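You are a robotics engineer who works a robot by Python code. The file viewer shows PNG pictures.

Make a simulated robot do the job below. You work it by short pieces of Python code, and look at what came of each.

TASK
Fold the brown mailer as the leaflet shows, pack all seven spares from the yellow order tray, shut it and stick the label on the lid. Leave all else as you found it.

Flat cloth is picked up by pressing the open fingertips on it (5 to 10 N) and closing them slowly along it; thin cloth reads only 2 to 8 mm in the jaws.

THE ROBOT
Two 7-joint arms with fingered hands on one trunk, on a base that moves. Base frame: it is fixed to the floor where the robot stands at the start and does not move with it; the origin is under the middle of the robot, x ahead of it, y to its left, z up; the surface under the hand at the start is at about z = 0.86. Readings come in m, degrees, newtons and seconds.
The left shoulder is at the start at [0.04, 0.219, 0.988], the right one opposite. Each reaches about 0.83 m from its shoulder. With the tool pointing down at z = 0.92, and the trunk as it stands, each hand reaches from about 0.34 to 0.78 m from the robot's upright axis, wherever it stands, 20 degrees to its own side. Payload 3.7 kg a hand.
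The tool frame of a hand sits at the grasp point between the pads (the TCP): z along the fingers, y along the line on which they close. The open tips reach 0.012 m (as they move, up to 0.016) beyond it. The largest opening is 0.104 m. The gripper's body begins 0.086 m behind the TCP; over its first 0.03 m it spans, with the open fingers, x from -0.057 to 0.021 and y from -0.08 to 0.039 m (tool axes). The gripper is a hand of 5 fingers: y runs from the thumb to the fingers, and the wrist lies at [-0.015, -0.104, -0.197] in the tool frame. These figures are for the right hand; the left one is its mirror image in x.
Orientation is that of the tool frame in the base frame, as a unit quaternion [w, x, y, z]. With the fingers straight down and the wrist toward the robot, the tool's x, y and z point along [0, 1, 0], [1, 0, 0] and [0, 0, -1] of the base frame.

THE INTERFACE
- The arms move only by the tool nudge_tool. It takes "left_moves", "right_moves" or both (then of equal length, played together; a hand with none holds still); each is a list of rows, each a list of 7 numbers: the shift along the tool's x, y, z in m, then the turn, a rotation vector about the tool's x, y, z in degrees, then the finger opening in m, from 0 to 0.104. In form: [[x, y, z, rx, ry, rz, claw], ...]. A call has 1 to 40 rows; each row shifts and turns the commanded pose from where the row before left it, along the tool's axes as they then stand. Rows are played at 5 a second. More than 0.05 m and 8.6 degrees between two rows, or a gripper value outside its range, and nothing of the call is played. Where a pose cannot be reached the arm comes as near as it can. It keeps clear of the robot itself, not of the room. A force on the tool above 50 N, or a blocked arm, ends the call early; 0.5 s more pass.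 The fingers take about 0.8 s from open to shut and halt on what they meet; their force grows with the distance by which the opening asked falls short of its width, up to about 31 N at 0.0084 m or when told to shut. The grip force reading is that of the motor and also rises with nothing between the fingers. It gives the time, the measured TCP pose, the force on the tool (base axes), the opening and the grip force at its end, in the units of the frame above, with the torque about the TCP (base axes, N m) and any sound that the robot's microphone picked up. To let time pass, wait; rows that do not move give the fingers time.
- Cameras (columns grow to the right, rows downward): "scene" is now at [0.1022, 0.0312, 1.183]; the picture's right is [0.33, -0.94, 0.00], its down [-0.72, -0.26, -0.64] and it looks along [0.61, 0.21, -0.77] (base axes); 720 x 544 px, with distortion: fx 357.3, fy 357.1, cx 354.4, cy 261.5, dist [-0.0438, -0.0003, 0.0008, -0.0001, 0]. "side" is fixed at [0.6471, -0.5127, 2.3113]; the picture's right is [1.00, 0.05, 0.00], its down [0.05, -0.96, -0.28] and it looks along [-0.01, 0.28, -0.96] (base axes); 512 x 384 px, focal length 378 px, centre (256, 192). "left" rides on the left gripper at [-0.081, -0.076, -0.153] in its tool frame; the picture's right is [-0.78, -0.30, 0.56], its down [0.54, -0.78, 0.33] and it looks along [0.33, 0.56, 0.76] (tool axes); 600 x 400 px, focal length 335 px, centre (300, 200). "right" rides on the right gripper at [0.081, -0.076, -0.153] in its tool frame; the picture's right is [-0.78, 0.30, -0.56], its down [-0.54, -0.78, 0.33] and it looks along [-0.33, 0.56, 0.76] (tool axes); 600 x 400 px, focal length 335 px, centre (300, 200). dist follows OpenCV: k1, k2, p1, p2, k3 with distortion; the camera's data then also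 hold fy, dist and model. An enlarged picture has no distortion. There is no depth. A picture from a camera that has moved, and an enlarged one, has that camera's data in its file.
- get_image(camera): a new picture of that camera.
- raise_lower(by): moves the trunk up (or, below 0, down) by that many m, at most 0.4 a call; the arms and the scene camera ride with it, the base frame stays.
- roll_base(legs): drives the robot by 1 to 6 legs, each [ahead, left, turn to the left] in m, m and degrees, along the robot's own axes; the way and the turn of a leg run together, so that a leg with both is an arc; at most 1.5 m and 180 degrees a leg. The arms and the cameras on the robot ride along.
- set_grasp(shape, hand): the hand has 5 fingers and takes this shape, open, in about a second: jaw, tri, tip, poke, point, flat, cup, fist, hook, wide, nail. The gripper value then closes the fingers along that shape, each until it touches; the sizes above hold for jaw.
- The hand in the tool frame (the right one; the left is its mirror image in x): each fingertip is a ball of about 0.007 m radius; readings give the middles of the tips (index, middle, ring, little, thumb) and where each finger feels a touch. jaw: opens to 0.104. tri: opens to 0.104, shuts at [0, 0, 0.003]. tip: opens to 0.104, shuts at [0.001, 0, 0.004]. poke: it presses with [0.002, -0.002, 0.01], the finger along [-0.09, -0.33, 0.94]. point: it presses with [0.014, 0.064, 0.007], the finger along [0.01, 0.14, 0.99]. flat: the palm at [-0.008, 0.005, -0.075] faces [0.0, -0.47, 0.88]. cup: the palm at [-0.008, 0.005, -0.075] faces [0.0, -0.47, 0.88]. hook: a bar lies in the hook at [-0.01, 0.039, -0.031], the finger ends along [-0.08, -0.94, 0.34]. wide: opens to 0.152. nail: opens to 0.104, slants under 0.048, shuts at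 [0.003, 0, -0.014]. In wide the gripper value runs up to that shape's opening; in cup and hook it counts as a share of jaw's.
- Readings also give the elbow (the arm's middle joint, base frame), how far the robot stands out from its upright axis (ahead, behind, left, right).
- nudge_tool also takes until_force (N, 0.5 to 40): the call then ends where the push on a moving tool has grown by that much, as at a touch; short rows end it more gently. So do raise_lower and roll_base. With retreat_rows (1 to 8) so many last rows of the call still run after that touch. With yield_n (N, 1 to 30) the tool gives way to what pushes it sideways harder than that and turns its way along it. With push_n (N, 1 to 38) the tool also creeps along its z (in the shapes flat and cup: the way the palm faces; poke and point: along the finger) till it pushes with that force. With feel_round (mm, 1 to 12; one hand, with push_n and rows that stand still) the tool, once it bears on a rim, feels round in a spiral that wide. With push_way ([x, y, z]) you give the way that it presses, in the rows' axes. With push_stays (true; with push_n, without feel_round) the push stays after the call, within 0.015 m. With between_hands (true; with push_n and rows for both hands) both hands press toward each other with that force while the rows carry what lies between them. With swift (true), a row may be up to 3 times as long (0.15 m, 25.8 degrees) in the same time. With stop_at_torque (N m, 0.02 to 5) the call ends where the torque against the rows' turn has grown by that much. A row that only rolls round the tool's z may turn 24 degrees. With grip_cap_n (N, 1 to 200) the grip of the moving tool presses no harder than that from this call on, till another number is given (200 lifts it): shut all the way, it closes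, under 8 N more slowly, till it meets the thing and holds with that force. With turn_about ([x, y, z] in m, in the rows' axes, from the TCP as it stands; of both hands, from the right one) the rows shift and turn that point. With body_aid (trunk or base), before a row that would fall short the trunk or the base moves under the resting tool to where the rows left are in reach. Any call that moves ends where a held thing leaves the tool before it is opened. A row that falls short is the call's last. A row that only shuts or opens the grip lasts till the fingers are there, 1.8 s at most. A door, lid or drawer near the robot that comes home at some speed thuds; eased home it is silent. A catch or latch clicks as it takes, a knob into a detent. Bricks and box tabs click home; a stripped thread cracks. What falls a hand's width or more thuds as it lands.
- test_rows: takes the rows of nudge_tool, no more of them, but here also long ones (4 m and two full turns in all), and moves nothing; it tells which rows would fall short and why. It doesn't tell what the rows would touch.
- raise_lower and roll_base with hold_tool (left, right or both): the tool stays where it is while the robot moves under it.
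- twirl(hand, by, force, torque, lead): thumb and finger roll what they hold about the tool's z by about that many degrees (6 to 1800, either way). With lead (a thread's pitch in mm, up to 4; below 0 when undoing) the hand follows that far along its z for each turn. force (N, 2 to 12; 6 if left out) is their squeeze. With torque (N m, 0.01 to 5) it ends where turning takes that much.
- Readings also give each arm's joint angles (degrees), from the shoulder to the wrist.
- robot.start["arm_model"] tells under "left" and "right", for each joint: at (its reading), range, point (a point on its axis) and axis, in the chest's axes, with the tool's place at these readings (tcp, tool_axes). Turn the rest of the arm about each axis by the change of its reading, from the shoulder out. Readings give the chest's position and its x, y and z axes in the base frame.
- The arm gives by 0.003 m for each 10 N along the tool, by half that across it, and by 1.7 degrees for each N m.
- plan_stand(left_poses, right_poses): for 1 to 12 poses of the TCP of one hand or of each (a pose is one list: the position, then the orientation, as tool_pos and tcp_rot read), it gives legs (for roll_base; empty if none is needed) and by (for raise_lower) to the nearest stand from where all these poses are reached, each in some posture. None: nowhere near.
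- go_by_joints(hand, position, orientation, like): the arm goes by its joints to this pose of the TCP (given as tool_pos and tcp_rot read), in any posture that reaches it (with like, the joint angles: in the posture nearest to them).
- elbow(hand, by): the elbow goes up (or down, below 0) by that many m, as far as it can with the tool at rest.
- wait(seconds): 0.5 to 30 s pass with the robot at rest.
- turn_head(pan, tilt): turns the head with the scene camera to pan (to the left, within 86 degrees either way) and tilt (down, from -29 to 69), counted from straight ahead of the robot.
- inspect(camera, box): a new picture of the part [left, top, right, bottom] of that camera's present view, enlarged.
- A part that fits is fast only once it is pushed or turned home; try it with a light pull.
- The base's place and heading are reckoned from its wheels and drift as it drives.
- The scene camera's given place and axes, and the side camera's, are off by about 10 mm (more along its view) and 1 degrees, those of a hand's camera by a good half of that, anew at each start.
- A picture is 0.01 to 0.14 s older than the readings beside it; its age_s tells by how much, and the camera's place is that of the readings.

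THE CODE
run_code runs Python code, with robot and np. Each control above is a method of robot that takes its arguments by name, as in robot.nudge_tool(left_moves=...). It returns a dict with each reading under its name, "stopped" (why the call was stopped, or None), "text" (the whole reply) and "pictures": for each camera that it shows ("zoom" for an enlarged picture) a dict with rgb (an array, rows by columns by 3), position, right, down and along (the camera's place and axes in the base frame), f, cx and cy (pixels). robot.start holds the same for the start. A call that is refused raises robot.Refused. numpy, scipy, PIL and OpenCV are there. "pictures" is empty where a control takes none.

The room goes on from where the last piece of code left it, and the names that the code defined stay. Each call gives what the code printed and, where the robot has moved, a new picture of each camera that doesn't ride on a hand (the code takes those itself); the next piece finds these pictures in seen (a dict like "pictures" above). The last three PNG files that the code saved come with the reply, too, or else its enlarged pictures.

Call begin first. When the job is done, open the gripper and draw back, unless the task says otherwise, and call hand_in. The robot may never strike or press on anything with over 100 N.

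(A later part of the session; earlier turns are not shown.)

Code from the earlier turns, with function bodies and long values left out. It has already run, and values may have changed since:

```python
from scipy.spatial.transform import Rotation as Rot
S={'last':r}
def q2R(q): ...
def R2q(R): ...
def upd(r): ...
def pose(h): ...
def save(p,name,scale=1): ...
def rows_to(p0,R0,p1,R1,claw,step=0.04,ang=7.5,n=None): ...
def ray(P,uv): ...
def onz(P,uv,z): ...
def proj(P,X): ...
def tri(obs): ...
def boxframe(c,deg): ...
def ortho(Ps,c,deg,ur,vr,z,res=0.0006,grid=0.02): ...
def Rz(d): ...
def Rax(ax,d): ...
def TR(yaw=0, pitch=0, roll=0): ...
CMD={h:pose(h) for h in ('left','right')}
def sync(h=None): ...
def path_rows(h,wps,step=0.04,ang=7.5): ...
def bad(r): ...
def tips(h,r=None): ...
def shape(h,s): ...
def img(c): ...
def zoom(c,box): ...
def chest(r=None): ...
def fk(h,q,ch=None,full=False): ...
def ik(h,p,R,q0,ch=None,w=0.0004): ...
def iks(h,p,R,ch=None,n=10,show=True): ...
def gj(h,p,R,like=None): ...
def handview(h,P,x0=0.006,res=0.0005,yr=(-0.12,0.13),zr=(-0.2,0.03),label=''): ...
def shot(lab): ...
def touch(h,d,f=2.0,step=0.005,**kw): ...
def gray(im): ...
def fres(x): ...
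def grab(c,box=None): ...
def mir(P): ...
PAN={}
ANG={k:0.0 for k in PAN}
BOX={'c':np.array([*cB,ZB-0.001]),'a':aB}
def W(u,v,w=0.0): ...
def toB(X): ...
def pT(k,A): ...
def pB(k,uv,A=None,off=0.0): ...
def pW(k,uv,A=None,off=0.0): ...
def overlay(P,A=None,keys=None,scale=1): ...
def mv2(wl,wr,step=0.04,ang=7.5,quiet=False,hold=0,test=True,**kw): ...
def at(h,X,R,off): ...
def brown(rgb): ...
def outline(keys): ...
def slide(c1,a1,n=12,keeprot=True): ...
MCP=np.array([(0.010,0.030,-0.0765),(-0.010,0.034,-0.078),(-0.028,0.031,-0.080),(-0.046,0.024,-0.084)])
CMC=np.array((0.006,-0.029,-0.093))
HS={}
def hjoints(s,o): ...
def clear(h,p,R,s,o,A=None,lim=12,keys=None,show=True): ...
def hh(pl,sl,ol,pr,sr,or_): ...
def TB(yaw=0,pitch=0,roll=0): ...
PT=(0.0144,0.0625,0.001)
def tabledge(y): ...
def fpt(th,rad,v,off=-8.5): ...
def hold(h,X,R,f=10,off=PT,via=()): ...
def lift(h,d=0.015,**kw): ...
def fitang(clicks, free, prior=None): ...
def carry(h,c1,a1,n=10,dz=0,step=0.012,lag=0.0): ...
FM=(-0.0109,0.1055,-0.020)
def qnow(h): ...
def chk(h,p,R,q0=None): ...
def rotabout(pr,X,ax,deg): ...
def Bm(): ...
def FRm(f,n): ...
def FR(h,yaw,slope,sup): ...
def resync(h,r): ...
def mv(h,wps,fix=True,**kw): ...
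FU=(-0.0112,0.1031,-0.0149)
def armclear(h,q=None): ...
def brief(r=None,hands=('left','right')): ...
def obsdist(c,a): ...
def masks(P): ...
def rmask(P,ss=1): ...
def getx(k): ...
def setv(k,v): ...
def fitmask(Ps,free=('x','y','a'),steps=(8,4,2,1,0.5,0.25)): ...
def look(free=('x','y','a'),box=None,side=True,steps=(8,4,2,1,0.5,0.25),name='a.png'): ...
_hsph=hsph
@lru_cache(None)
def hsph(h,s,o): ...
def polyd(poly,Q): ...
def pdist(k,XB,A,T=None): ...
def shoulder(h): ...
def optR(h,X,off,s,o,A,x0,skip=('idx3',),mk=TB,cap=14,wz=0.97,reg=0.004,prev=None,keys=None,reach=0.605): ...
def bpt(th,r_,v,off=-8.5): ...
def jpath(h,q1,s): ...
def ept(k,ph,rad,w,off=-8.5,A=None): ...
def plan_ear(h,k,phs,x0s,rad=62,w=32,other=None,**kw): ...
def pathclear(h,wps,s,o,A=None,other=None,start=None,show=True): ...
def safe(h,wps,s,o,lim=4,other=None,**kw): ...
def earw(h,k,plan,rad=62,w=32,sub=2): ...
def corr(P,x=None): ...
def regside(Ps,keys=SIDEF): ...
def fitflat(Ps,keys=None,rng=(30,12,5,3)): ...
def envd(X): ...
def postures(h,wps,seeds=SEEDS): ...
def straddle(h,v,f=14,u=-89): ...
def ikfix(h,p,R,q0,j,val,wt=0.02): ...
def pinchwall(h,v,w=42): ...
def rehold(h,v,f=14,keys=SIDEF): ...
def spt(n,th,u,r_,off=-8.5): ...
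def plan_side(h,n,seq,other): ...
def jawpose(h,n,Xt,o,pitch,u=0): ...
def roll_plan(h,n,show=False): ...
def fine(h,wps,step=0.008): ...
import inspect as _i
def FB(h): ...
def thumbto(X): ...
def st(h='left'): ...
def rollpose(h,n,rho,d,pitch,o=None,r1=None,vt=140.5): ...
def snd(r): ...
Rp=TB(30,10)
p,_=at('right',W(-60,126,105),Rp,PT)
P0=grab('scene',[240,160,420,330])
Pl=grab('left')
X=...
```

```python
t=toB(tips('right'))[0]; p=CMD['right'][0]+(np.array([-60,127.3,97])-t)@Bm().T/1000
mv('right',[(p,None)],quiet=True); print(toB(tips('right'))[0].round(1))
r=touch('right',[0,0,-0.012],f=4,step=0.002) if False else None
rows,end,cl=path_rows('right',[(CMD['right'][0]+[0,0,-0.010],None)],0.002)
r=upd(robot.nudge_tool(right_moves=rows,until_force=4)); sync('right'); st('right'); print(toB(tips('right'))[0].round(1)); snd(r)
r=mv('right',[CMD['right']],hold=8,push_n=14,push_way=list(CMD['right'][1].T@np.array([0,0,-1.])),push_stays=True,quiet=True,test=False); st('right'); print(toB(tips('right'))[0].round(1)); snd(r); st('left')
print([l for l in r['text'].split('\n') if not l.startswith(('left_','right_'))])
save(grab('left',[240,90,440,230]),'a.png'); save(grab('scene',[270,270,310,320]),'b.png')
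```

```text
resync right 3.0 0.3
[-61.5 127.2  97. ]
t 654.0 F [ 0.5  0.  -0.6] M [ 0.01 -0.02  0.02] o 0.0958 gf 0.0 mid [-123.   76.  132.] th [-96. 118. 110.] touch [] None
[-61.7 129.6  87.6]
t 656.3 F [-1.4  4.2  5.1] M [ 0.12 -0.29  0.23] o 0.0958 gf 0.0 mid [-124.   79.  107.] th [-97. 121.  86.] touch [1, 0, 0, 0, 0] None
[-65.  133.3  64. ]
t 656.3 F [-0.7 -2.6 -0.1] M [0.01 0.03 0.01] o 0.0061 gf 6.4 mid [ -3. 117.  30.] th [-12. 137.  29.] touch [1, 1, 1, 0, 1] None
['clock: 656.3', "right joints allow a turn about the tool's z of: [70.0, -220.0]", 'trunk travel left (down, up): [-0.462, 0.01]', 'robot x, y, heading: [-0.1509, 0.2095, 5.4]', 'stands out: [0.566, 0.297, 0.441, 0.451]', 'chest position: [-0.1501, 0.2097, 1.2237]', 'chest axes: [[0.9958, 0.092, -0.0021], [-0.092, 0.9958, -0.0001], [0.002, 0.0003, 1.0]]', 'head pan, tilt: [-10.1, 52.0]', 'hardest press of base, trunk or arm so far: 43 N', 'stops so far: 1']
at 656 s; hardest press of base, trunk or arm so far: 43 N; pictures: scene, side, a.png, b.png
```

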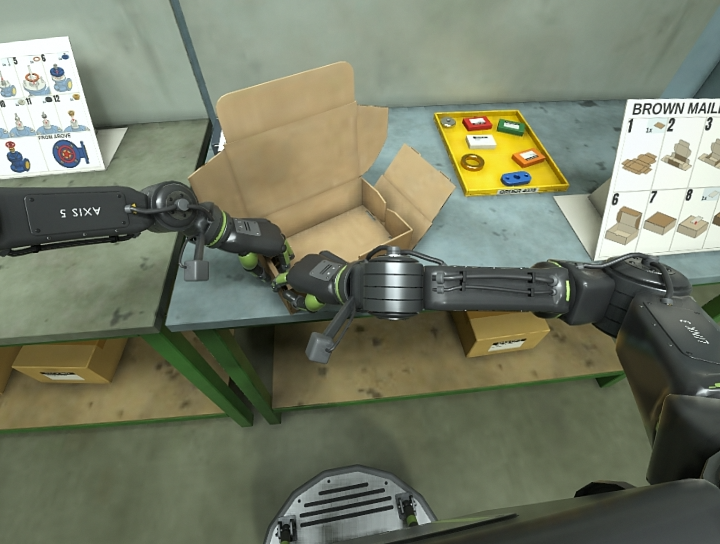

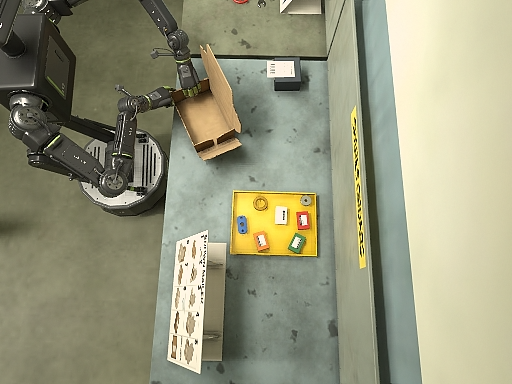

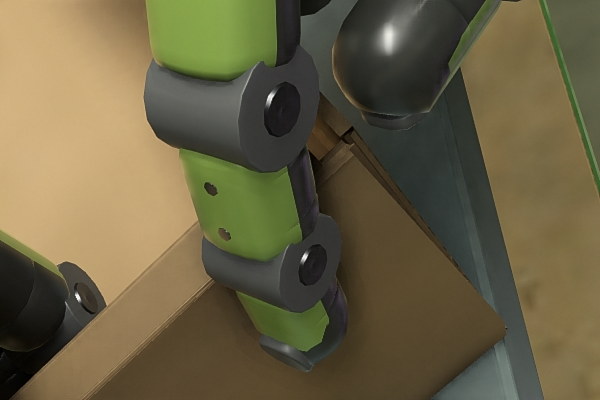

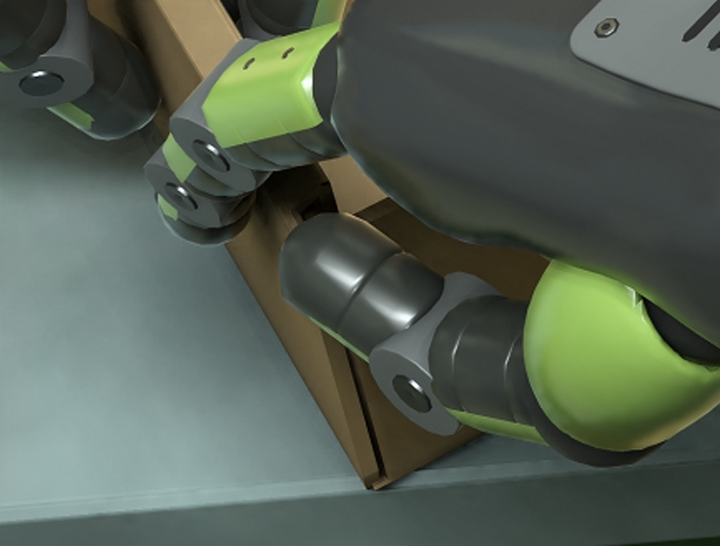

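```python
sync('right'); p,R=CMD['right']
mv('right',[(p+Bm()@[-0.004,0.003,0.03],None),(p+Bm()@[-0.03,-0.03,0.10],None)],quiet=True,fix=False); sync('right'); st('left')
mv('right',[(CMD['right'][0]+Bm()@[-0.02,-0.16,0.02],None)],quiet=True)
BOX['a']=28; BOX['c'][:2]=[0.412,0.217]
P0=grab('scene',[230,150,470,330]); save(P0,'a.png'); 
print(HS['flat']); print(FM,FU); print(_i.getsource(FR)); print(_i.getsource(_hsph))
```

```text
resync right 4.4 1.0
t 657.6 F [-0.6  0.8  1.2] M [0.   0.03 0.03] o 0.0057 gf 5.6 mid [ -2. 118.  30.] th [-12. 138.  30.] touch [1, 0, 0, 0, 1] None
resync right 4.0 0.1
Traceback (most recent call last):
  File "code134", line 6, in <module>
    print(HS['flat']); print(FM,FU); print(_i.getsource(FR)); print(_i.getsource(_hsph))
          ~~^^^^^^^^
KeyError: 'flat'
at 660 s; hardest press of base, trunk or arm so far: 43 N; pictures: scene, side, a.png
```

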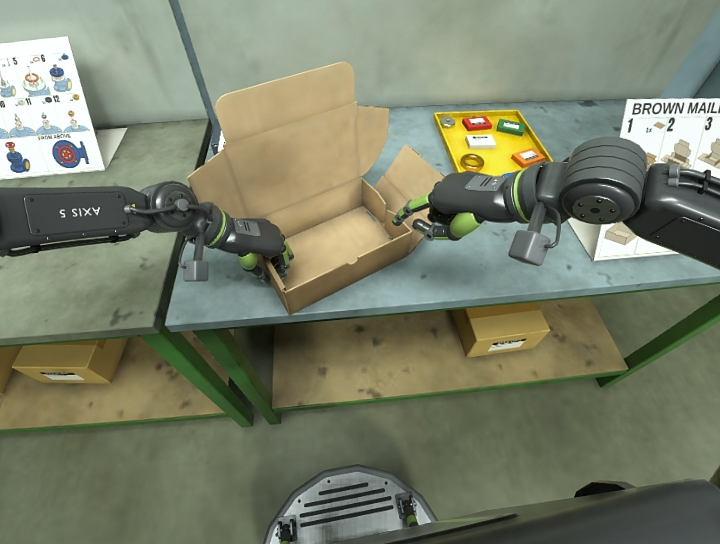

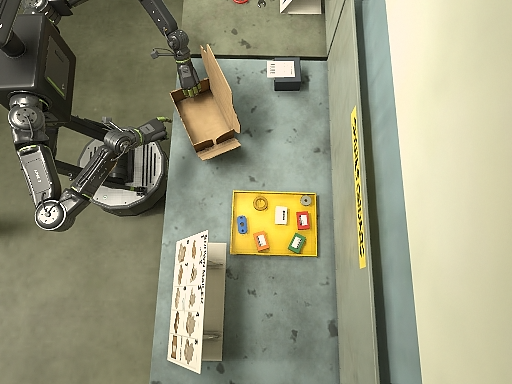

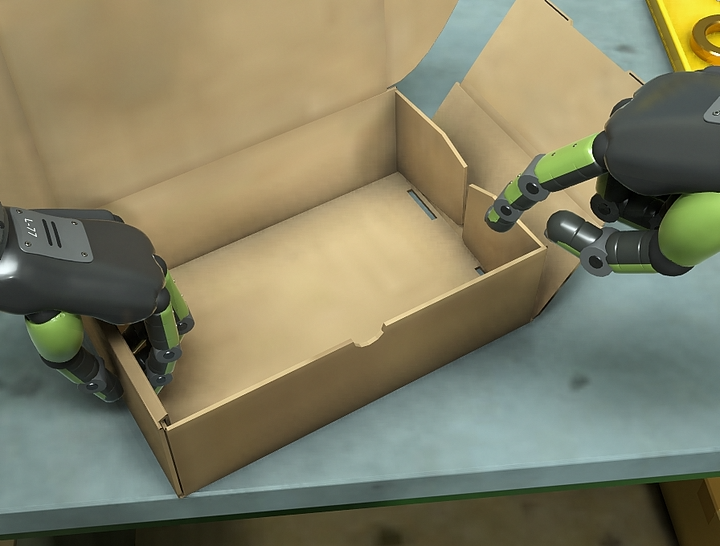

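```python
fitang([(P0,'front',(-163,129),(168,427)),(P0,'sideL',(-86,132),(181,495)),(P0,'back',(163,-129),(395,90)),(P0,'base',(85,-129),(397,172)),(P0,'ebR',(157,-184),(446,133)),(P0,'front',(-163,-129),(544,247)),(P0,'base',(-85,-129),(532,319))],['x','y','a','front','back','ebR'])
print(toB(tips('left')).round(0))
print(HS.keys()); print(FM,FU)
save(grab('scene',[270,275,300,305]),'a.png')
```

```text
{'x': 409.2, 'y': 213.7, 'a': 26.7, 'front': 88.4, 'back': 87.8, 'ebR': 83.9} res mm [1.4 2.  2.4 1.4 0.4 2.  1.7]
[[-20. 118.  27.]
 [ -4. 115.  29.]
 [ 13. 115.  31.]
 [ 27. 113.  44.]
 [-12. 138.  29.]]
dict_keys([('jaw', 0.104), ('jaw', 0.0), ('poke', 0), ('point', 0), ('fist', 0), ('flat', 0), ('tip', 0.104), ('tip', 0.025), ('tip', 0.0), ('nail', 0.04), ('nail', 0.015)])
(-0.0109, 0.1055, -0.02) (-0.0112, 0.1031, -0.0149)
at 660 s; hardest press of base, trunk or arm so far: 43 N; pictures: a.png
```

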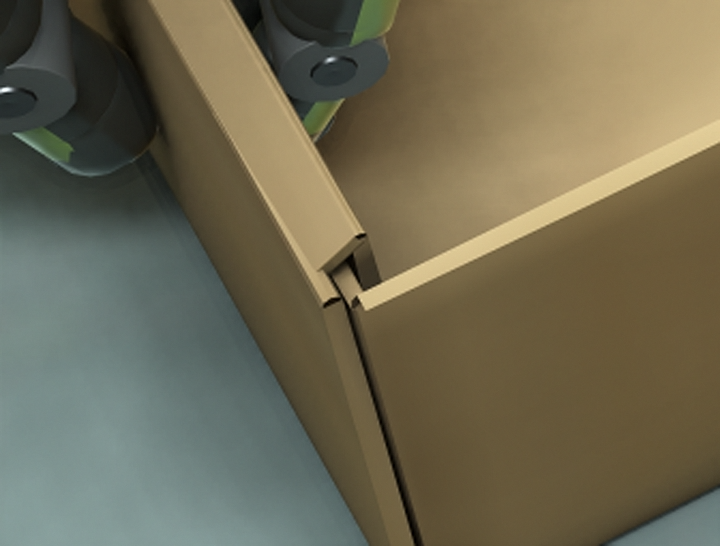

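```python
J=np.array(hjoints('flat',0)); print((J*1000).round(0).tolist())
C,Rr,Nn=hsph('right','flat',0)
res=[]
for fi,nm in ((0,'idx3'),(1,'mid3'),(2,'ring3'),(3,'lit3')):
  off=J[fi,2]*0.65+J[fi,1]*0.35
  for yaw in (20,35,50,65,80):
    for sl in (5,15):
      for sup in (-20,0,20):
        R=FR('right',yaw,sl,sup); p=W(-62,125.5,91)-R@off
        d=hh(pose('left'),'jaw',0.006,(p,R),'flat',0)
        XB=toB(p+C@R.T); m=~np.char.startswith(Nn,nm[:-1]); D=np.array([pdist(k,XB,ANG,pT(k,ANG)) for k in PAN])-Rr*1000
        q,e,mg=ik('right',p,R,qnow('right'))
        res.append((min(d[2],D[:,m].min()+6),nm,yaw,sl,sup,d[2],round(D[:,m].min()),round(e,3),round(mg),armclear('right',q)[0]))
res.sort(reverse=True)
for x in res[:25]: print(x)
```

```text
[[[11.0, 65.0, -50.0], [12.0, 84.0, -35.0], [12.0, 96.0, -26.0]], [[-10.0, 72.0, -47.0], [-11.0, 93.0, -30.0], [-11.0, 106.0, -20.0]], [[-31.0, 66.0, -50.0], [-32.0, 85.0, -34.0], [-33.0, 97.0, -24.0]], [[-51.0, 52.0, -58.0], [-54.0, 67.0, -44.0], [-56.0, 76.0, -36.0]], [[25.0, 5.0, -68.0], [35.0, 36.0, -52.0], [41.0, 56.0, -47.0]]]
(np.float64(22.730406030156285), 'lit3', 50, 15, 20, 25, 17, np.float64(0.0), 30, 138)
(np.float64(20.99256592409641), 'lit3', 65, 15, 20, 26, 15, np.float64(0.0), 41, 123)
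(np.float64(20.693588261074893), 'lit3', 50, 5, 20, 25, 15, np.float64(0.0), 34, 102)
(np.float64(20.095304040835543), 'lit3', 65, 5, 20, 26, 14, np.float64(0.0), 46, 89)
(np.float64(19.857598112476506), 'lit3', 80, 15, 20, 23, 14, np.float64(0.0), 44, 118)
(np.float64(18.469350875127752), 'lit3', 35, 15, 0, 19, 12, np.float64(0.0), 23, 153)
(np.float64(16.50593045600035), 'lit3', 35, 5, 0, 19, 11, np.float64(0.0), 28, 124)
(np.float64(16.27952625751799), 'ring3', 20, 15, 0, 22, 10, np.float64(0.0), 18, 181)
(np.float64(16.15650703276764), 'ring3', 50, 15, 20, 19, 10, np.float64(0.0), 32, 131)
(np.float64(16.104794865543486), 'ring3', 35, 15, 0, 22, 10, np.float64(0.0), 22, 150)
(np.float64(16.013673515481777), 'lit3', 50, 15, 0, 24, 10, np.float64(0.0), 30, 129)
(16, 'lit3', 35, 15, 20, 16, 19, np.float64(0.0), 23, 159)
(16, 'lit3', 35, 5, 20, 16, 16, np.float64(0.0), 27, 130)
(15, 'mid3', 20, 15, 0, 15, 10, np.float64(0.0), 17, 174)
(np.float64(14.100626690266129), 'lit3', 50, 5, 0, 24, 8, np.float64(0.0), 35, 93)
(14, 'lit3', 20, 15, -20, 14, 8, np.float64(0.0), 22, 172)
(np.float64(13.826932277501665), 'lit3', 65, 15, 0, 26, 8, np.float64(0.0), 41, 115)
(np.float64(13.572138699269672), 'ring3', 50, 15, 0, 15, 8, np.float64(0.0), 32, 126)
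(np.float64(13.023782954713532), 'lit3', 65, 5, 0, 26, 7, np.float64(0.0), 46, 78)
(np.float64(12.455674956523453), 'lit3', 80, 15, 0, 24, 6, np.float64(0.0), 50, 111)
(np.float64(12.413537841960078), 'ring3', 35, 15, 20, 23, 6, np.float64(0.0), 22, 153)
(12, 'ring3', 65, 15, 20, 12, 13, np.float64(0.0), 45, 117)
(np.float64(11.806031725337846), 'ring3', 20, 15, -20, 22, 6, np.float64(0.0), 18, 178)
(np.float64(11.772471446210448), 'ring3', 35, 5, 0, 23, 6, np.float64(0.0), 27, 117)
(np.float64(11.758624177329128), 'ring3', 50, 5, 0, 15, 6, np.float64(0.0), 37, 85)
at 660 s; hardest press of base, trunk or arm so far: 43 N; pictures: none, as the robot has not moved
```

```python
sync('left'); p,R=CMD['left']; t=tips('left'); Xc=(t[0]+t[4])/2; uax=Bm()[:,0]
def tilt(p,R,X,ax,deg):
    Q=Rot.from_rotvec(np.array(ax)*np.radians(deg)).as_matrix(); return X+Q@(p-X),Q@R
# positive pitch = fingers (at -v) go up  -> rotation about -u
w1=tilt(p,R,Xc,-uax,22); print(toB(w1[0]+np.array(S['last']['left_fingertips'])@w1[1].T).round(0))
mv('left',[(None,None,0.0)],quiet=True,fix=False,hold=2,grip_cap_n=2.5); st()
mv('left',[(*w1,0.0)],ang=3,quiet=True,fix=False,hold=1); st()
save(grab('scene',[265,270,305,310]),'a.png')
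mv('left',[(None,None,0.0)],quiet=True,fix=False,hold=4,grip_cap_n=30); st()
for a in (14,6,-2,-8):
    w=tilt(p,R,Xc,-uax,a); r=mv('left',[(*w,0.0)],ang=3,quiet=True,fix=False,hold=1); st(); snd(r)
    if 'click' in r['text']: print('CLICK'); break
save(grab('scene',[265,270,305,310]),'b.png')
```

```text
[[-20. 118.  31.]
 [ -4. 117.  34.]
 [ 13. 118.  36.]
 [ 27. 120.  49.]
 [-12. 138.  25.]]
t 661.2 F [ 0.6 -0.3  0.1] M [ 0.   -0.08  0.02] o 0.0079 gf 3.0 mid [ -4. 116.  28.] th [-11. 138.  29.] touch [1, 0, 0, 0, 1] None
t 663.3 F [-0.1 -0.5  2.8] M [0.17 0.04 0.01] o 0.009 gf 2.2 mid [ -3. 119.  34.] th [ -9. 141.  26.] touch [1, 0, 1, 1, 1] None
t 664.4 F [-0.4  0.2 -0.2] M [ 0.1   0.02 -0.01] o 0.0047 gf 30.3 mid [ -0. 121.  34.] th [-11. 139.  27.] touch [1, 1, 1, 1, 1] None
t 665.9 F [ 0.2  0.2 -0.6] M [ 0.1  -0.   -0.08] o 0.0048 gf 30.3 mid [ -2. 122.  33.] th [-12. 139.  29.] touch [1, 1, 1, 1, 1] None
t 667.1 F [-0.5 -0.2  0. ] M [-0.07  0.01  0.01] o 0.0055 gf 29.5 mid [ -3. 120.  32.] th [-11. 136.  31.] touch [1, 1, 1, 0, 1] None
t 668.3 F [-0.4 -0.8  0.3] M [-0.08  0.03  0.02] o 0.0053 gf 29.7 mid [ -3. 120.  30.] th [-10. 137.  31.] touch [1, 1, 1, 0, 1] None
t 669.1 F [ 0.7  0.2 -0.2] M [-0.16  0.02  0.08] o 0.0053 gf 30.3 mid [ -2. 120.  26.] th [ -9. 138.  29.] touch [1, 1, 1, 0, 1] None
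at 669 s; hardest press of base, trunk or arm so far: 43 N; pictures: scene, side, a.png, b.png
```

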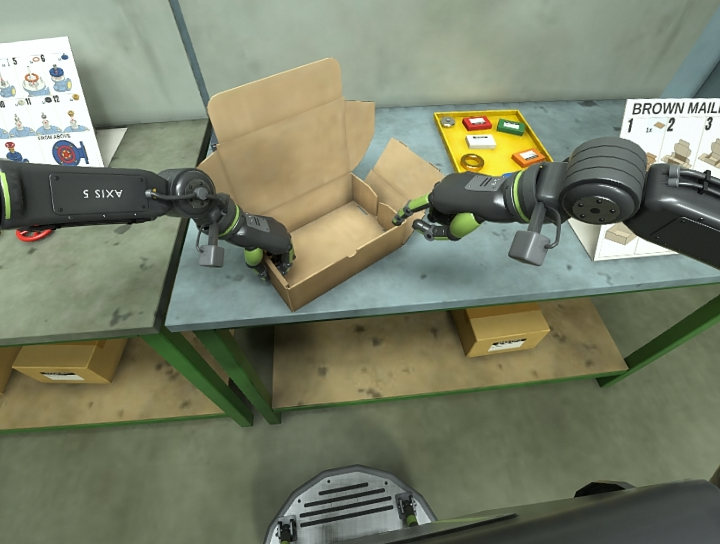

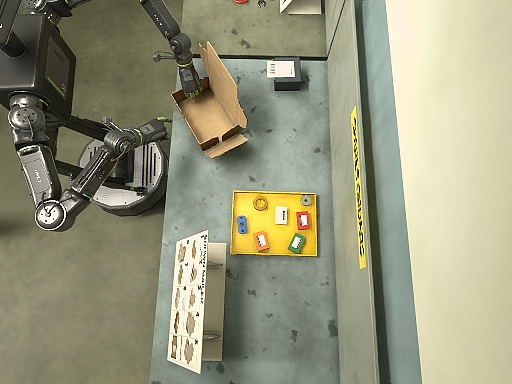

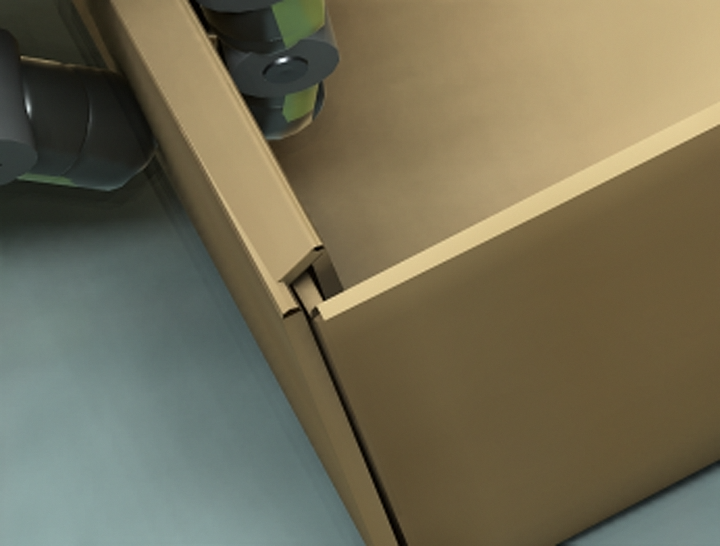

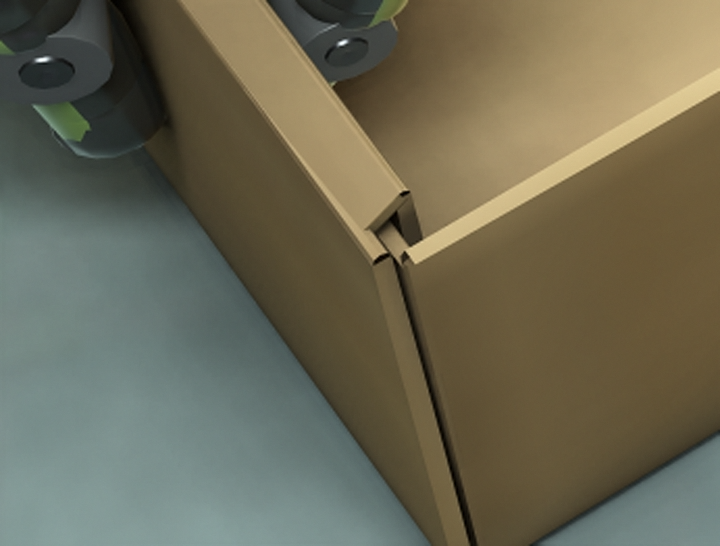

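```python
w=tilt(p,R,Xc,-uax,0); mv('left',[(*w,0.0)],ang=3,quiet=True,fix=False,grip_cap_n=4); st()
r=mv('left',[(None,None,0.035)],quiet=True,fix=False,hold=4); st(); snd(r)
P0=grab('scene',[230,130,470,330]); save(P0,'a.png'); save(grab('scene',[250,240,320,310]),'b.png'); save(grab('left'),'c.png',scale=1.5)
```

```text
t 670.2 F [0.6 0.7 0.9] M [ 0.02  0.02 -0.02] o 0.0052 gf 5.7 mid [ -4. 118.  28.] th [ -9. 141.  29.] touch [1, 1, 1, 1, 1] None
t 672.4 F [ 0.2 -0.3  1.3] M [-0.01 -0.04  0.  ] o 0.0358 gf 0.1 mid [ -5. 105.  29.] th [ -7. 156.  30.] touch [1, 0, 0, 0, 0] None
at 672 s; hardest press of base, trunk or arm so far: 43 N; pictures: scene, side, a.png, b.png, c.png
```

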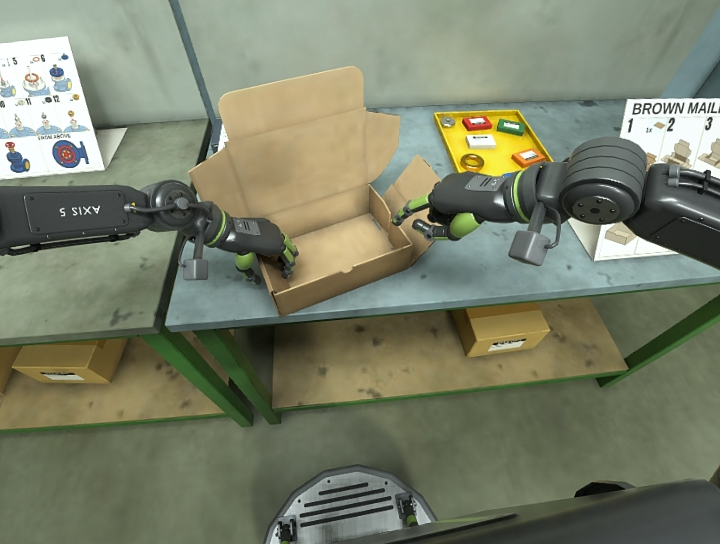

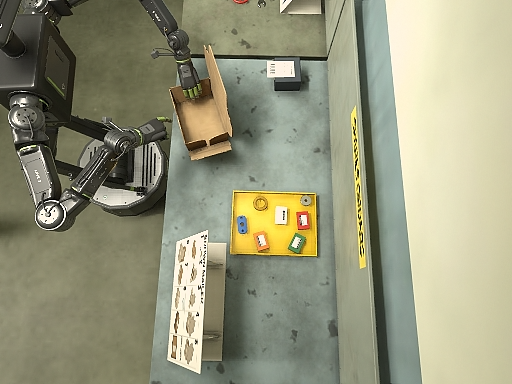

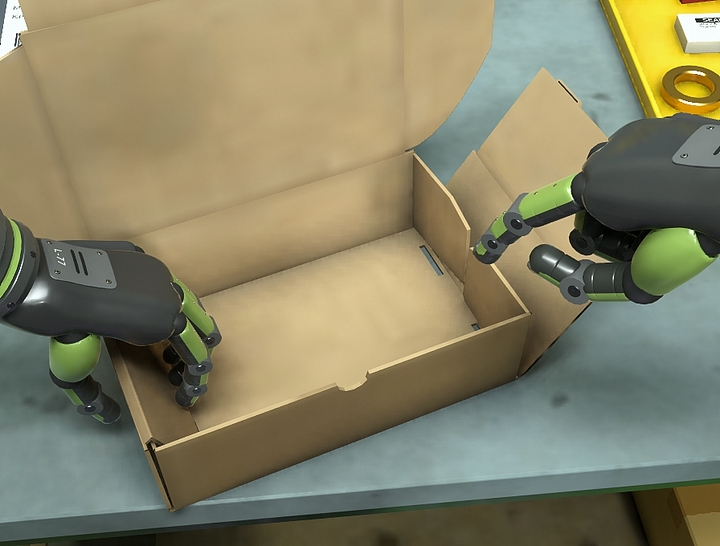

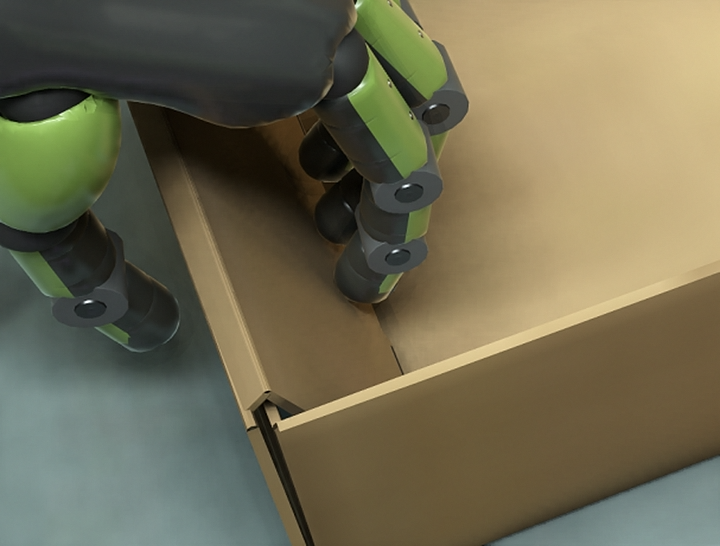

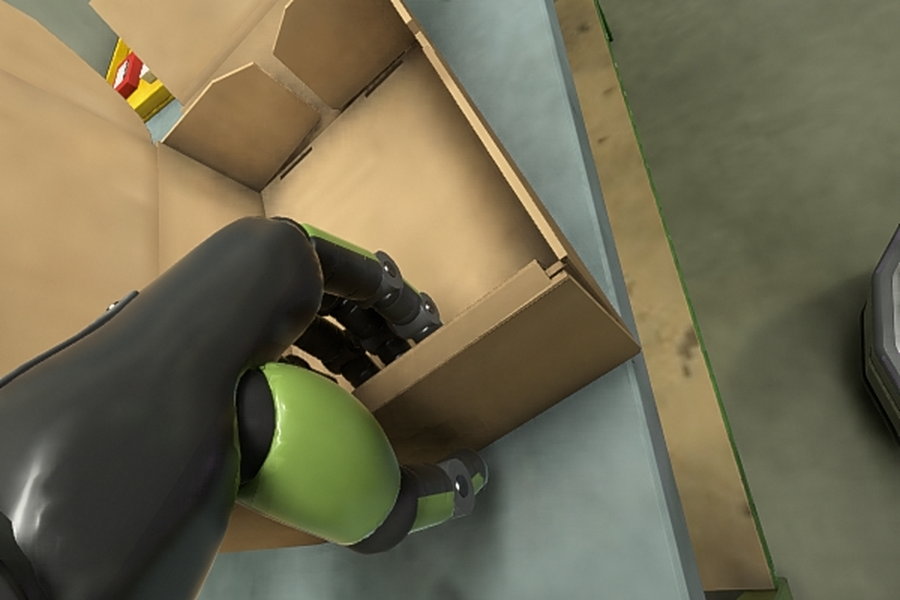

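```python
BOX['a']=21; BOX['c'][:2]=[0.396,0.21]
fitang([(P0,'front',(-163,129),(157,447)),(P0,'sideL',(-86,132),(171,511)),(P0,'back',(163,-129),(413,152)),(P0,'base',(85,-129),(414,227)),(P0,'ebR',(157,-184),(457,199)),(P0,'front',(-163,-129),(529,314)),(P0,'base',(-85,-129),(518,377))],['x','y','a','front','back','ebR'])
print(toB(tips('left')).round(0)); print((np.array(MCP)*1000).round(0).tolist(), CMC); print((np.array(hjoints('jaw',0.008))*1000).round(0).tolist())
C,Rr,Nn=hsph('left','jaw',0.008)
for pit in (5,12,20):
  for rl in (-25,-15,0,15,25):
    R=TB(-90,pit,rl); out=None
    for w in np.arange(40,0,-0.5):
        XB=toB(W(0,128.5,w)+C@R.T); d=np.minimum(np.hypot(XB[:,1]-125,XB[:,2]-80),np.hypot(XB[:,1]-132,XB[:,2]-78))-Rr*1000-1.3
        d[np.char.endswith(Nn,'3')]=99
        if d.min()<0: i=d.argmin(); out=(w,Nn[i],XB[i].round(0).tolist(),'low',round((XB[:,2]-Rr*1000).min(),1)); break
    print(pit,rl,out, (Bm().T@R[:,2]).round(2))
```

```text
{'x': 395.7, 'y': 214.9, 'a': 19.9, 'front': 88.4, 'back': 88.3, 'ebR': 82.5} res mm [1.9 0.6 2.1 0.6 0.5 2.3 1.9]
[[-22.  99.  29.]
 [ -5.  98.  29.]
 [ 13.  96.  34.]
 [ 26.  93.  45.]
 [-13. 149.  30.]]
[[10.0, 30.0, -76.0], [-10.0, 34.0, -78.0], [-28.0, 31.0, -80.0], [-46.0, 24.0, -84.0]] [ 0.006 -0.029 -0.093]
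[[[8.0, 20.0, -31.0], [7.0, 14.0, -7.0], [6.0, 11.0, 4.0]], [[-11.0, 36.0, -31.0], [-11.0, 24.0, -7.0], [-11.0, 11.0, 4.0]], [[-28.0, 28.0, -34.0], [-27.0, 19.0, -11.0], [-27.0, 12.0, 0.0]], [[-44.0, 22.0, -47.0], [-43.0, 17.0, -26.0], [-42.0, 14.0, -13.0]], [[4.0, -29.0, -47.0], [2.0, -20.0, -16.0], [0.0, -12.0, 3.0]]]
5 -25 (np.float64(30.5), np.str_('palm'), [78.0, 123.0, 93.0], 'low', np.float64(13.1)) [-0.42 -0.08 -0.9 ]
5 -15 (np.float64(18.0), np.str_('palm'), [66.0, 124.0, 93.0], 'low', np.float64(5.1)) [-0.26 -0.08 -0.96]
5 0 (np.float64(8.0), np.str_('palm'), [-9.0, 118.0, 92.0], 'low', np.float64(-3.5)) [-0.   -0.09 -1.  ]
5 15 (np.float64(13.0), np.str_('palm'), [-30.0, 125.0, 94.0], 'low', np.float64(1.6)) [ 0.26 -0.08 -0.96]
5 25 (np.float64(19.5), np.str_('palm'), [-44.0, 124.0, 94.0], 'low', np.float64(7.4)) [ 0.42 -0.08 -0.9 ]
12 -25 (np.float64(33.5), np.str_('lit1'), [70.0, 115.0, 81.0], 'low', np.float64(17.8)) [-0.42 -0.19 -0.89]
12 -15 (np.float64(37.5), np.str_('idx1'), [2.0, 115.0, 80.0], 'low', np.float64(24.7)) [-0.26 -0.2  -0.94]
12 0 (np.float64(40.0), np.str_('lit2'), [44.0, 117.0, 79.0], 'low', np.float64(27.2)) [-0.   -0.21 -0.98]
12 15 (np.float64(40.0), np.str_('lit2'), [35.0, 119.0, 79.0], 'low', np.float64(27.2)) [ 0.26 -0.2  -0.94]
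12 25 (np.float64(40.0), np.str_('lit2'), [28.0, 120.0, 84.0], 'low', np.float64(27.4)) [ 0.42 -0.19 -0.89]
20 -25 (np.float64(40.0), np.str_('idx1'), [9.0, 121.0, 83.0], 'low', np.float64(25.9)) [-0.42 -0.31 -0.85]
20 -15 (np.float64(40.0), np.str_('idx1'), [2.0, 122.0, 84.0], 'low', np.float64(25.8)) [-0.26 -0.33 -0.91]
20 0 (np.float64(40.0), np.str_('lit2'), [44.0, 123.0, 81.0], 'low', np.float64(25.7)) [-0.   -0.34 -0.94]
20 15 (np.float64(40.0), np.str_('lit2'), [35.0, 125.0, 80.0], 'low', np.float64(25.8)) [ 0.26 -0.33 -0.91]
20 25 (np.float64(40.0), np.str_('lit2'), [28.0, 127.0, 85.0], 'low', np.float64(25.9)) [ 0.42 -0.31 -0.85]
at 672 s; hardest press of base, trunk or arm so far: 43 N; pictures: none, as the robot has not moved
```

```python
shape('right','jaw'); sync('right')
mv('right',[(W(-89,-20,150),TB(0),0.055)],quiet=True)
straddle('right',-20,f=13)
for rl in (22,28,33):
    R=TB(-90,3,rl); wps=[(W(22,126,38),R,0.035),(W(22,128,14),R,0.01)]
    print(rl); postures('left',wps,seeds=[]); print(robot.test_rows(left_moves=path_rows('left',wps)[0])['text'][:200])
    print(hh((wps[1][0],R),'jaw',0.01,pose('right'),'jaw',0.055))
save(overlay(grab('scene',[230,130,470,330])),'a.png')
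```

```text
resync right 3.4 0.3
right hold [-2.8, -2.8, 13.9] [-54.9181 -28.6216   7.3797]
22
0 margin 27 arm [140 703] [  46.   35.  -55.   97. -122.   54.  145.] -> [  35.   27.  -40.   95. -128.   61.  136.]
every row is in reach
left fingertips at the last pose, as now bent (base frame): [[0.377, 0.319, 0.872], [0.393, 0.326, 0.878], [0.406, 0.331, 0.889], [0.415, 0.333, 0.905], [0.366, 0.369, 0.873]]
(np.str_('palm'), np.str_('palm'), 97)
28
0 margin 43 arm [144 699] [  78.   41. -102.  101.   49.  -29.   -2.] -> [ 50.  39. -68.  99.  50. -42. -26.]
every row is in reach
left fingertips at the last pose, as now bent (base frame): [[0.378, 0.32, 0.871], [0.392, 0.326, 0.879], [0.405, 0.33, 0.891], [0.412, 0.332, 0.909], [0.366, 0.37, 0.873]]
(np.str_('palm'), np.str_('palm'), 94)
33
0 margin 40 arm [138 695] [ 69.  42. -92. 104.  39. -34.  -3.] -> [ 45.  38. -63. 101.  41. -43. -25.]
every row is in reach
left fingertips at the last pose, as now bent (base frame): [[0.378, 0.32, 0.871], [0.392, 0.326, 0.881], [0.404, 0.33, 0.893], [0.41, 0.331, 0.912], [0.366, 0.37, 0.873]]
(np.str_('palm'), np.str_('palm'), 93)
at 682 s; hardest press of base, trunk or arm so far: 43 N; pictures: scene, side, a.png
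```

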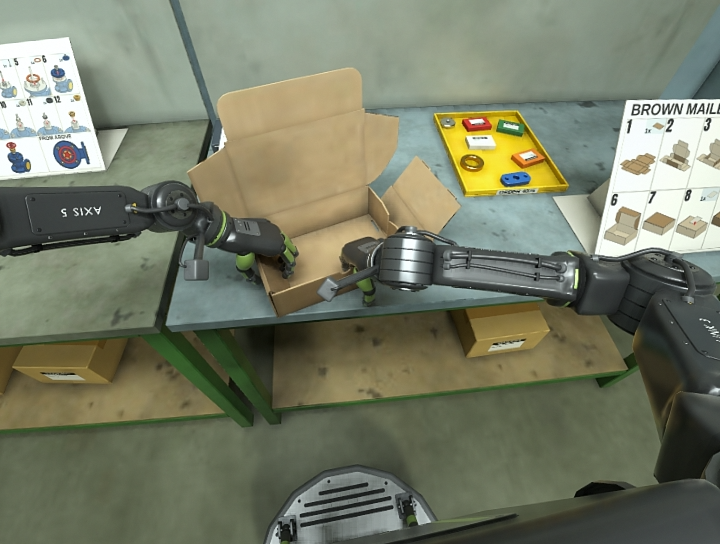

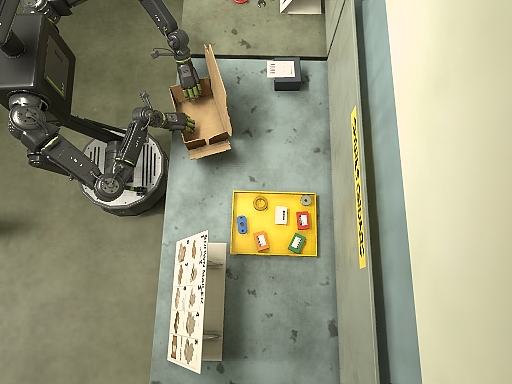

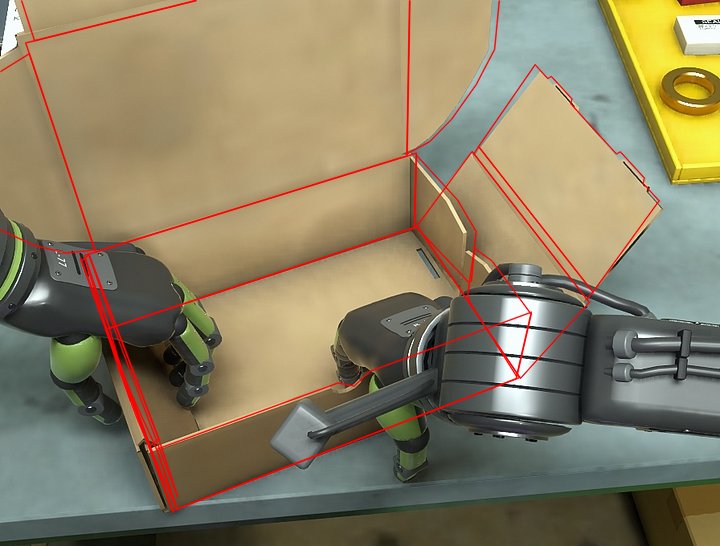

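```python
BOX['c']+=Bm()@[0,0.0012,0]
sync('left'); Rl=TB(-90,3,28)
mv('left',[(W(22,125,38),Rl,0.035)],ang=3,step=0.01,fix=False,hold=1); st()
mv('left',[(W(22,129,34),Rl,0.0)],step=0.002,fix=False,hold=5,grip_cap_n=4,quiet=True); st(); snd(S['last']); print(toB(tips('left')).round(0))
save(grab('scene',[230,200,350,330]),'a.png'); save(grab('left'),'b.png',scale=1.5)
```

```text
t 687.0 stopped: None
  left [0.3732, 0.342, 0.9016] y [ 0.34 -0.94  0.06] z [ 0.46  0.11 -0.88] F [-0.4, -1.2, 0.4] open 0.036 gf 0.0 J [35.6, 29.3, -42.3, 101.1, -133.7, 59.2, 140.2] el [0.0319, 0.5876, 1.0015]
  > left_touch: [[-0.0076, 0.0188, 0.006], -, -, -, -]
  > right_touch: [[0.0104, 0.0367, 0.0125], [-0.0103, 0.0347, 0.0114], -, -, -]
   armclear [(157, 698)]
t 687.0 F [-0.8 -1.   0.4] M [-0.   -0.01  0.02] o 0.036 gf 0.0 mid [ 33. 102.  42.] th [ 24. 152.  34.] touch [1, 0, 0, 0, 0] None
t 689.7 F [-0.8  2.6 -1.1] M [ 0.02 -0.01  0.02] o 0.0213 gf 3.9 mid [ 35. 110.  38.] th [ 25. 143.  32.] touch [1, 1, 0, 0, 1] None
[[ 20. 109.  30.]
 [ 35. 110.  38.]
 [ 46. 113.  48.]
 [ 55. 113.  67.]
 [ 25. 143.  32.]]
at 690 s; hardest press of base, trunk or arm so far: 43 N; pictures: scene, side, a.png, b.png
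```

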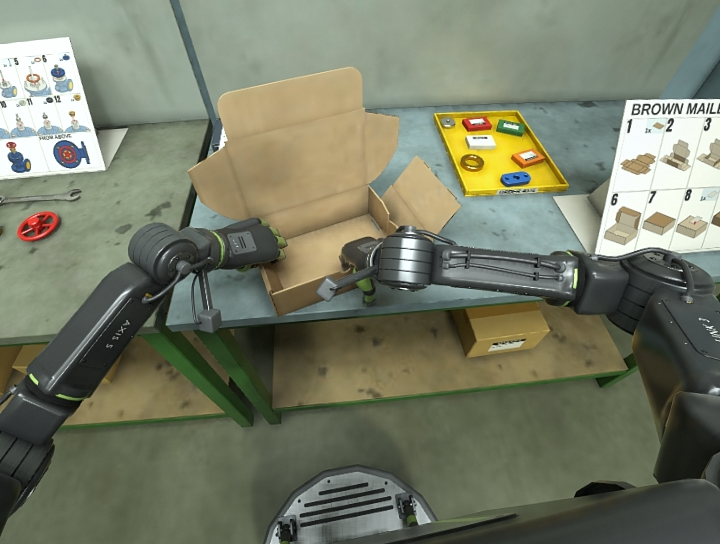

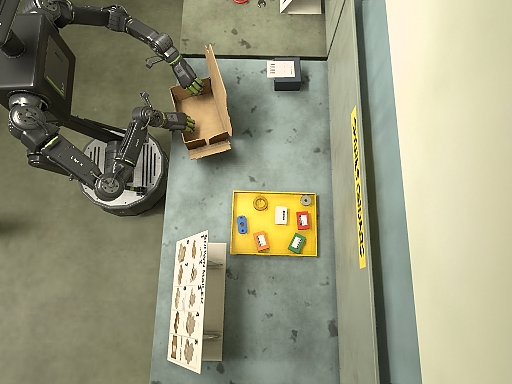

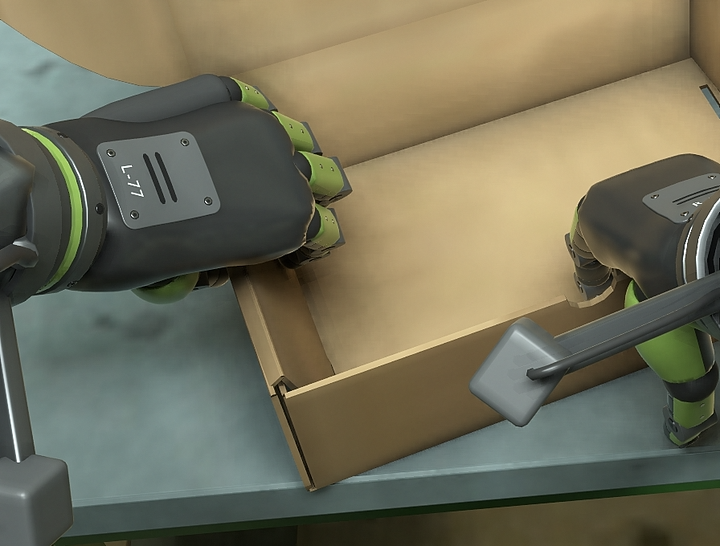

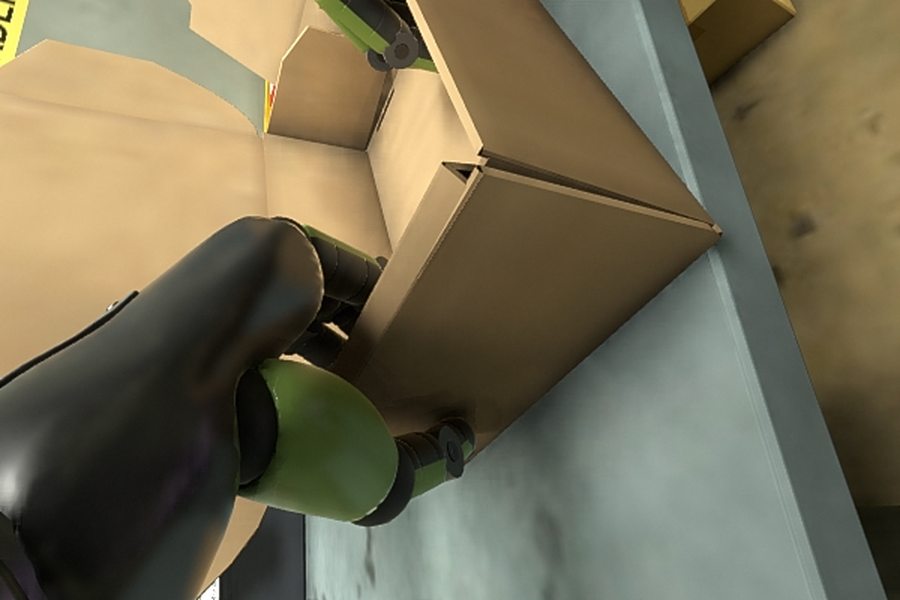

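```python
sync('left'); p,R=CMD['left']
r=mv('left',[(p+Bm()@[0,0.004,0],Rl,0.0)],step=0.002,fix=False,hold=5,grip_cap_n=9,quiet=True); st(); snd(r); print(toB(tips('left')).round(0).tolist())
Zc=grab('left',[280,90,340,135]); save(Zc,'a.png'); save(grab('scene',[265,275,305,310]),'b.png')
```

```text
t 691.6 F [0.7 2.8 0. ] M [-0.    0.02 -0.02] o 0.0164 gf 8.7 mid [ 34. 118.  39.] th [ 24. 142.  34.] touch [1, 1, 1, 0, 1] None
[[20.0, 118.0, 31.0], [34.0, 118.0, 39.0], [47.0, 119.0, 50.0], [55.0, 119.0, 67.0], [24.0, 142.0, 34.0]]
at 692 s; hardest press of base, trunk or arm so far: 43 N; pictures: scene, side, a.png, b.png
```

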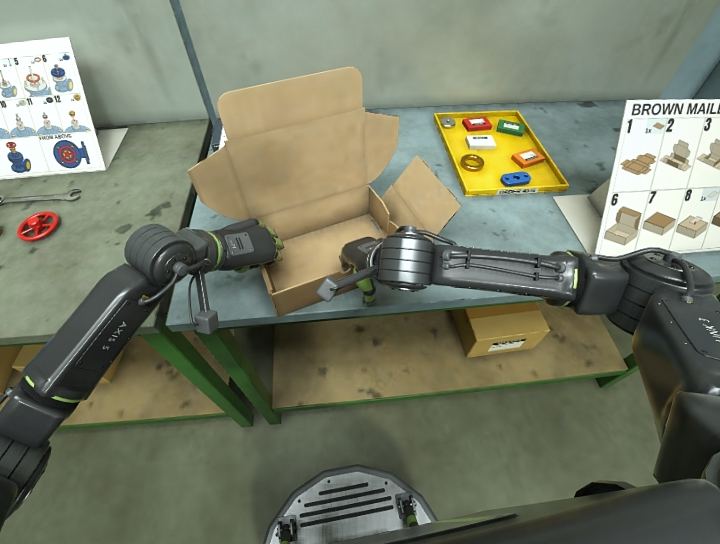

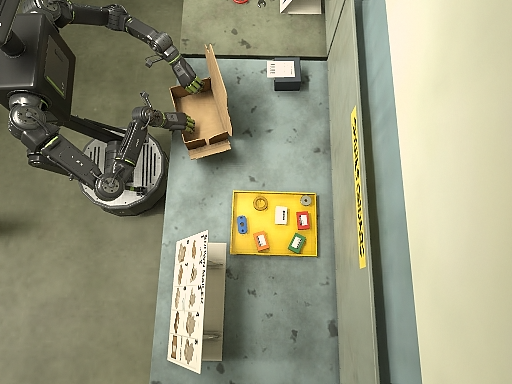

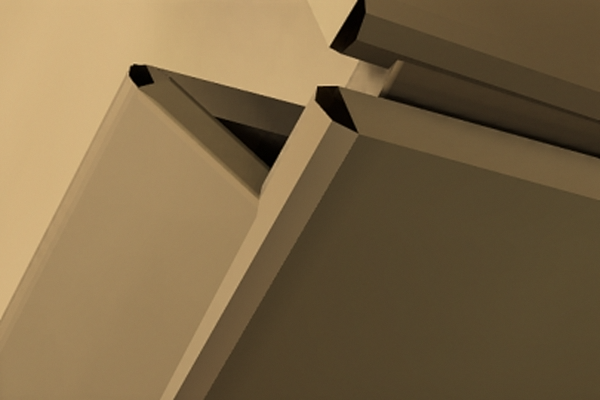

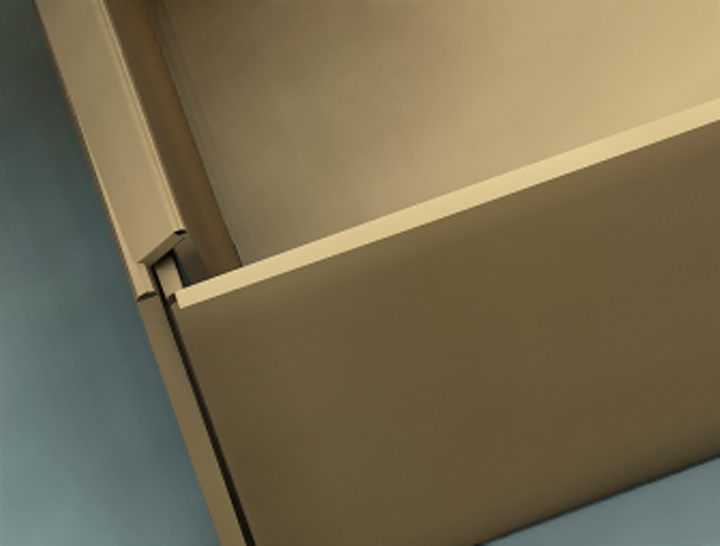

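```python
mv('left',[(None,None,0.0)],fix=False,hold=2,grip_cap_n=4,quiet=True); st()
for k in range(6):
    r=mv('left',[(CMD['left'][0]+[0,0,-0.003],None,0.0)],step=0.003,fix=False,hold=1,quiet=True); st(); snd(r)
    t=toB(tips('left'))
    if FB('left')[2]>11 or t[:,2].min()<13: break
print(r['left_touch'])
save(grab('left'),'a.png',scale=1.5); save(grab('scene',[265,275,305,310]),'b.png')
```

```text
t 692.9 F [ 0.7 -0.1  0. ] M [-0.01  0.04  0.  ] o 0.0148 gf 4.6 mid [ 33. 117.  37.] th [ 23. 141.  31.] touch [1, 1, 1, 0, 1] None
t 693.8 F [0.3 0.8 0.9] M [-0.02 -0.    0.  ] o 0.0128 gf 4.4 mid [ 31. 118.  34.] th [ 22. 142.  28.] touch [0, 1, 1, 0, 1] None
t 694.5 F [-0.4  1.3  2.6] M [ 0.03 -0.04  0.03] o 0.013 gf 4.2 mid [ 32. 118.  33.] th [ 22. 141.  27.] touch [0, 1, 0, 0, 1] None
t 695.1 F [-0.3  0.6  3.1] M [ 0.02 -0.01 -0.01] o 0.0128 gf 3.7 mid [ 32. 120.  29.] th [ 21. 142.  24.] touch [0, 1, 1, 0, 1] None
t 696.0 F [-0.7  1.6  1.6] M [ 0.02 -0.01 -0.02] o 0.0132 gf 3.8 mid [ 33. 119.  25.] th [ 22. 142.  20.] touch [0, 1, 0, 0, 1] None
t 696.7 F [-0.3  1.   1.3] M [ 0.01 -0.03 -0.03] o 0.0132 gf 3.8 mid [ 33. 119.  22.] th [ 21. 142.  17.] touch [0, 1, 0, 0, 1] None
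t 697.6 F [0.1 0.4 3.2] M [0.02 0.05 0.01] o 0.0132 gf 4.5 mid [ 33. 119.  19.] th [ 21. 142.  13.] touch [0, 1, 0, 0, 1] None
[None, [0.0107, 0.009, 0.003], None, None, [-0.0004, -0.0015, 0.003]]
at 698 s; hardest press of base, trunk or arm so far: 43 N; pictures: scene, side, a.png, b.png
```

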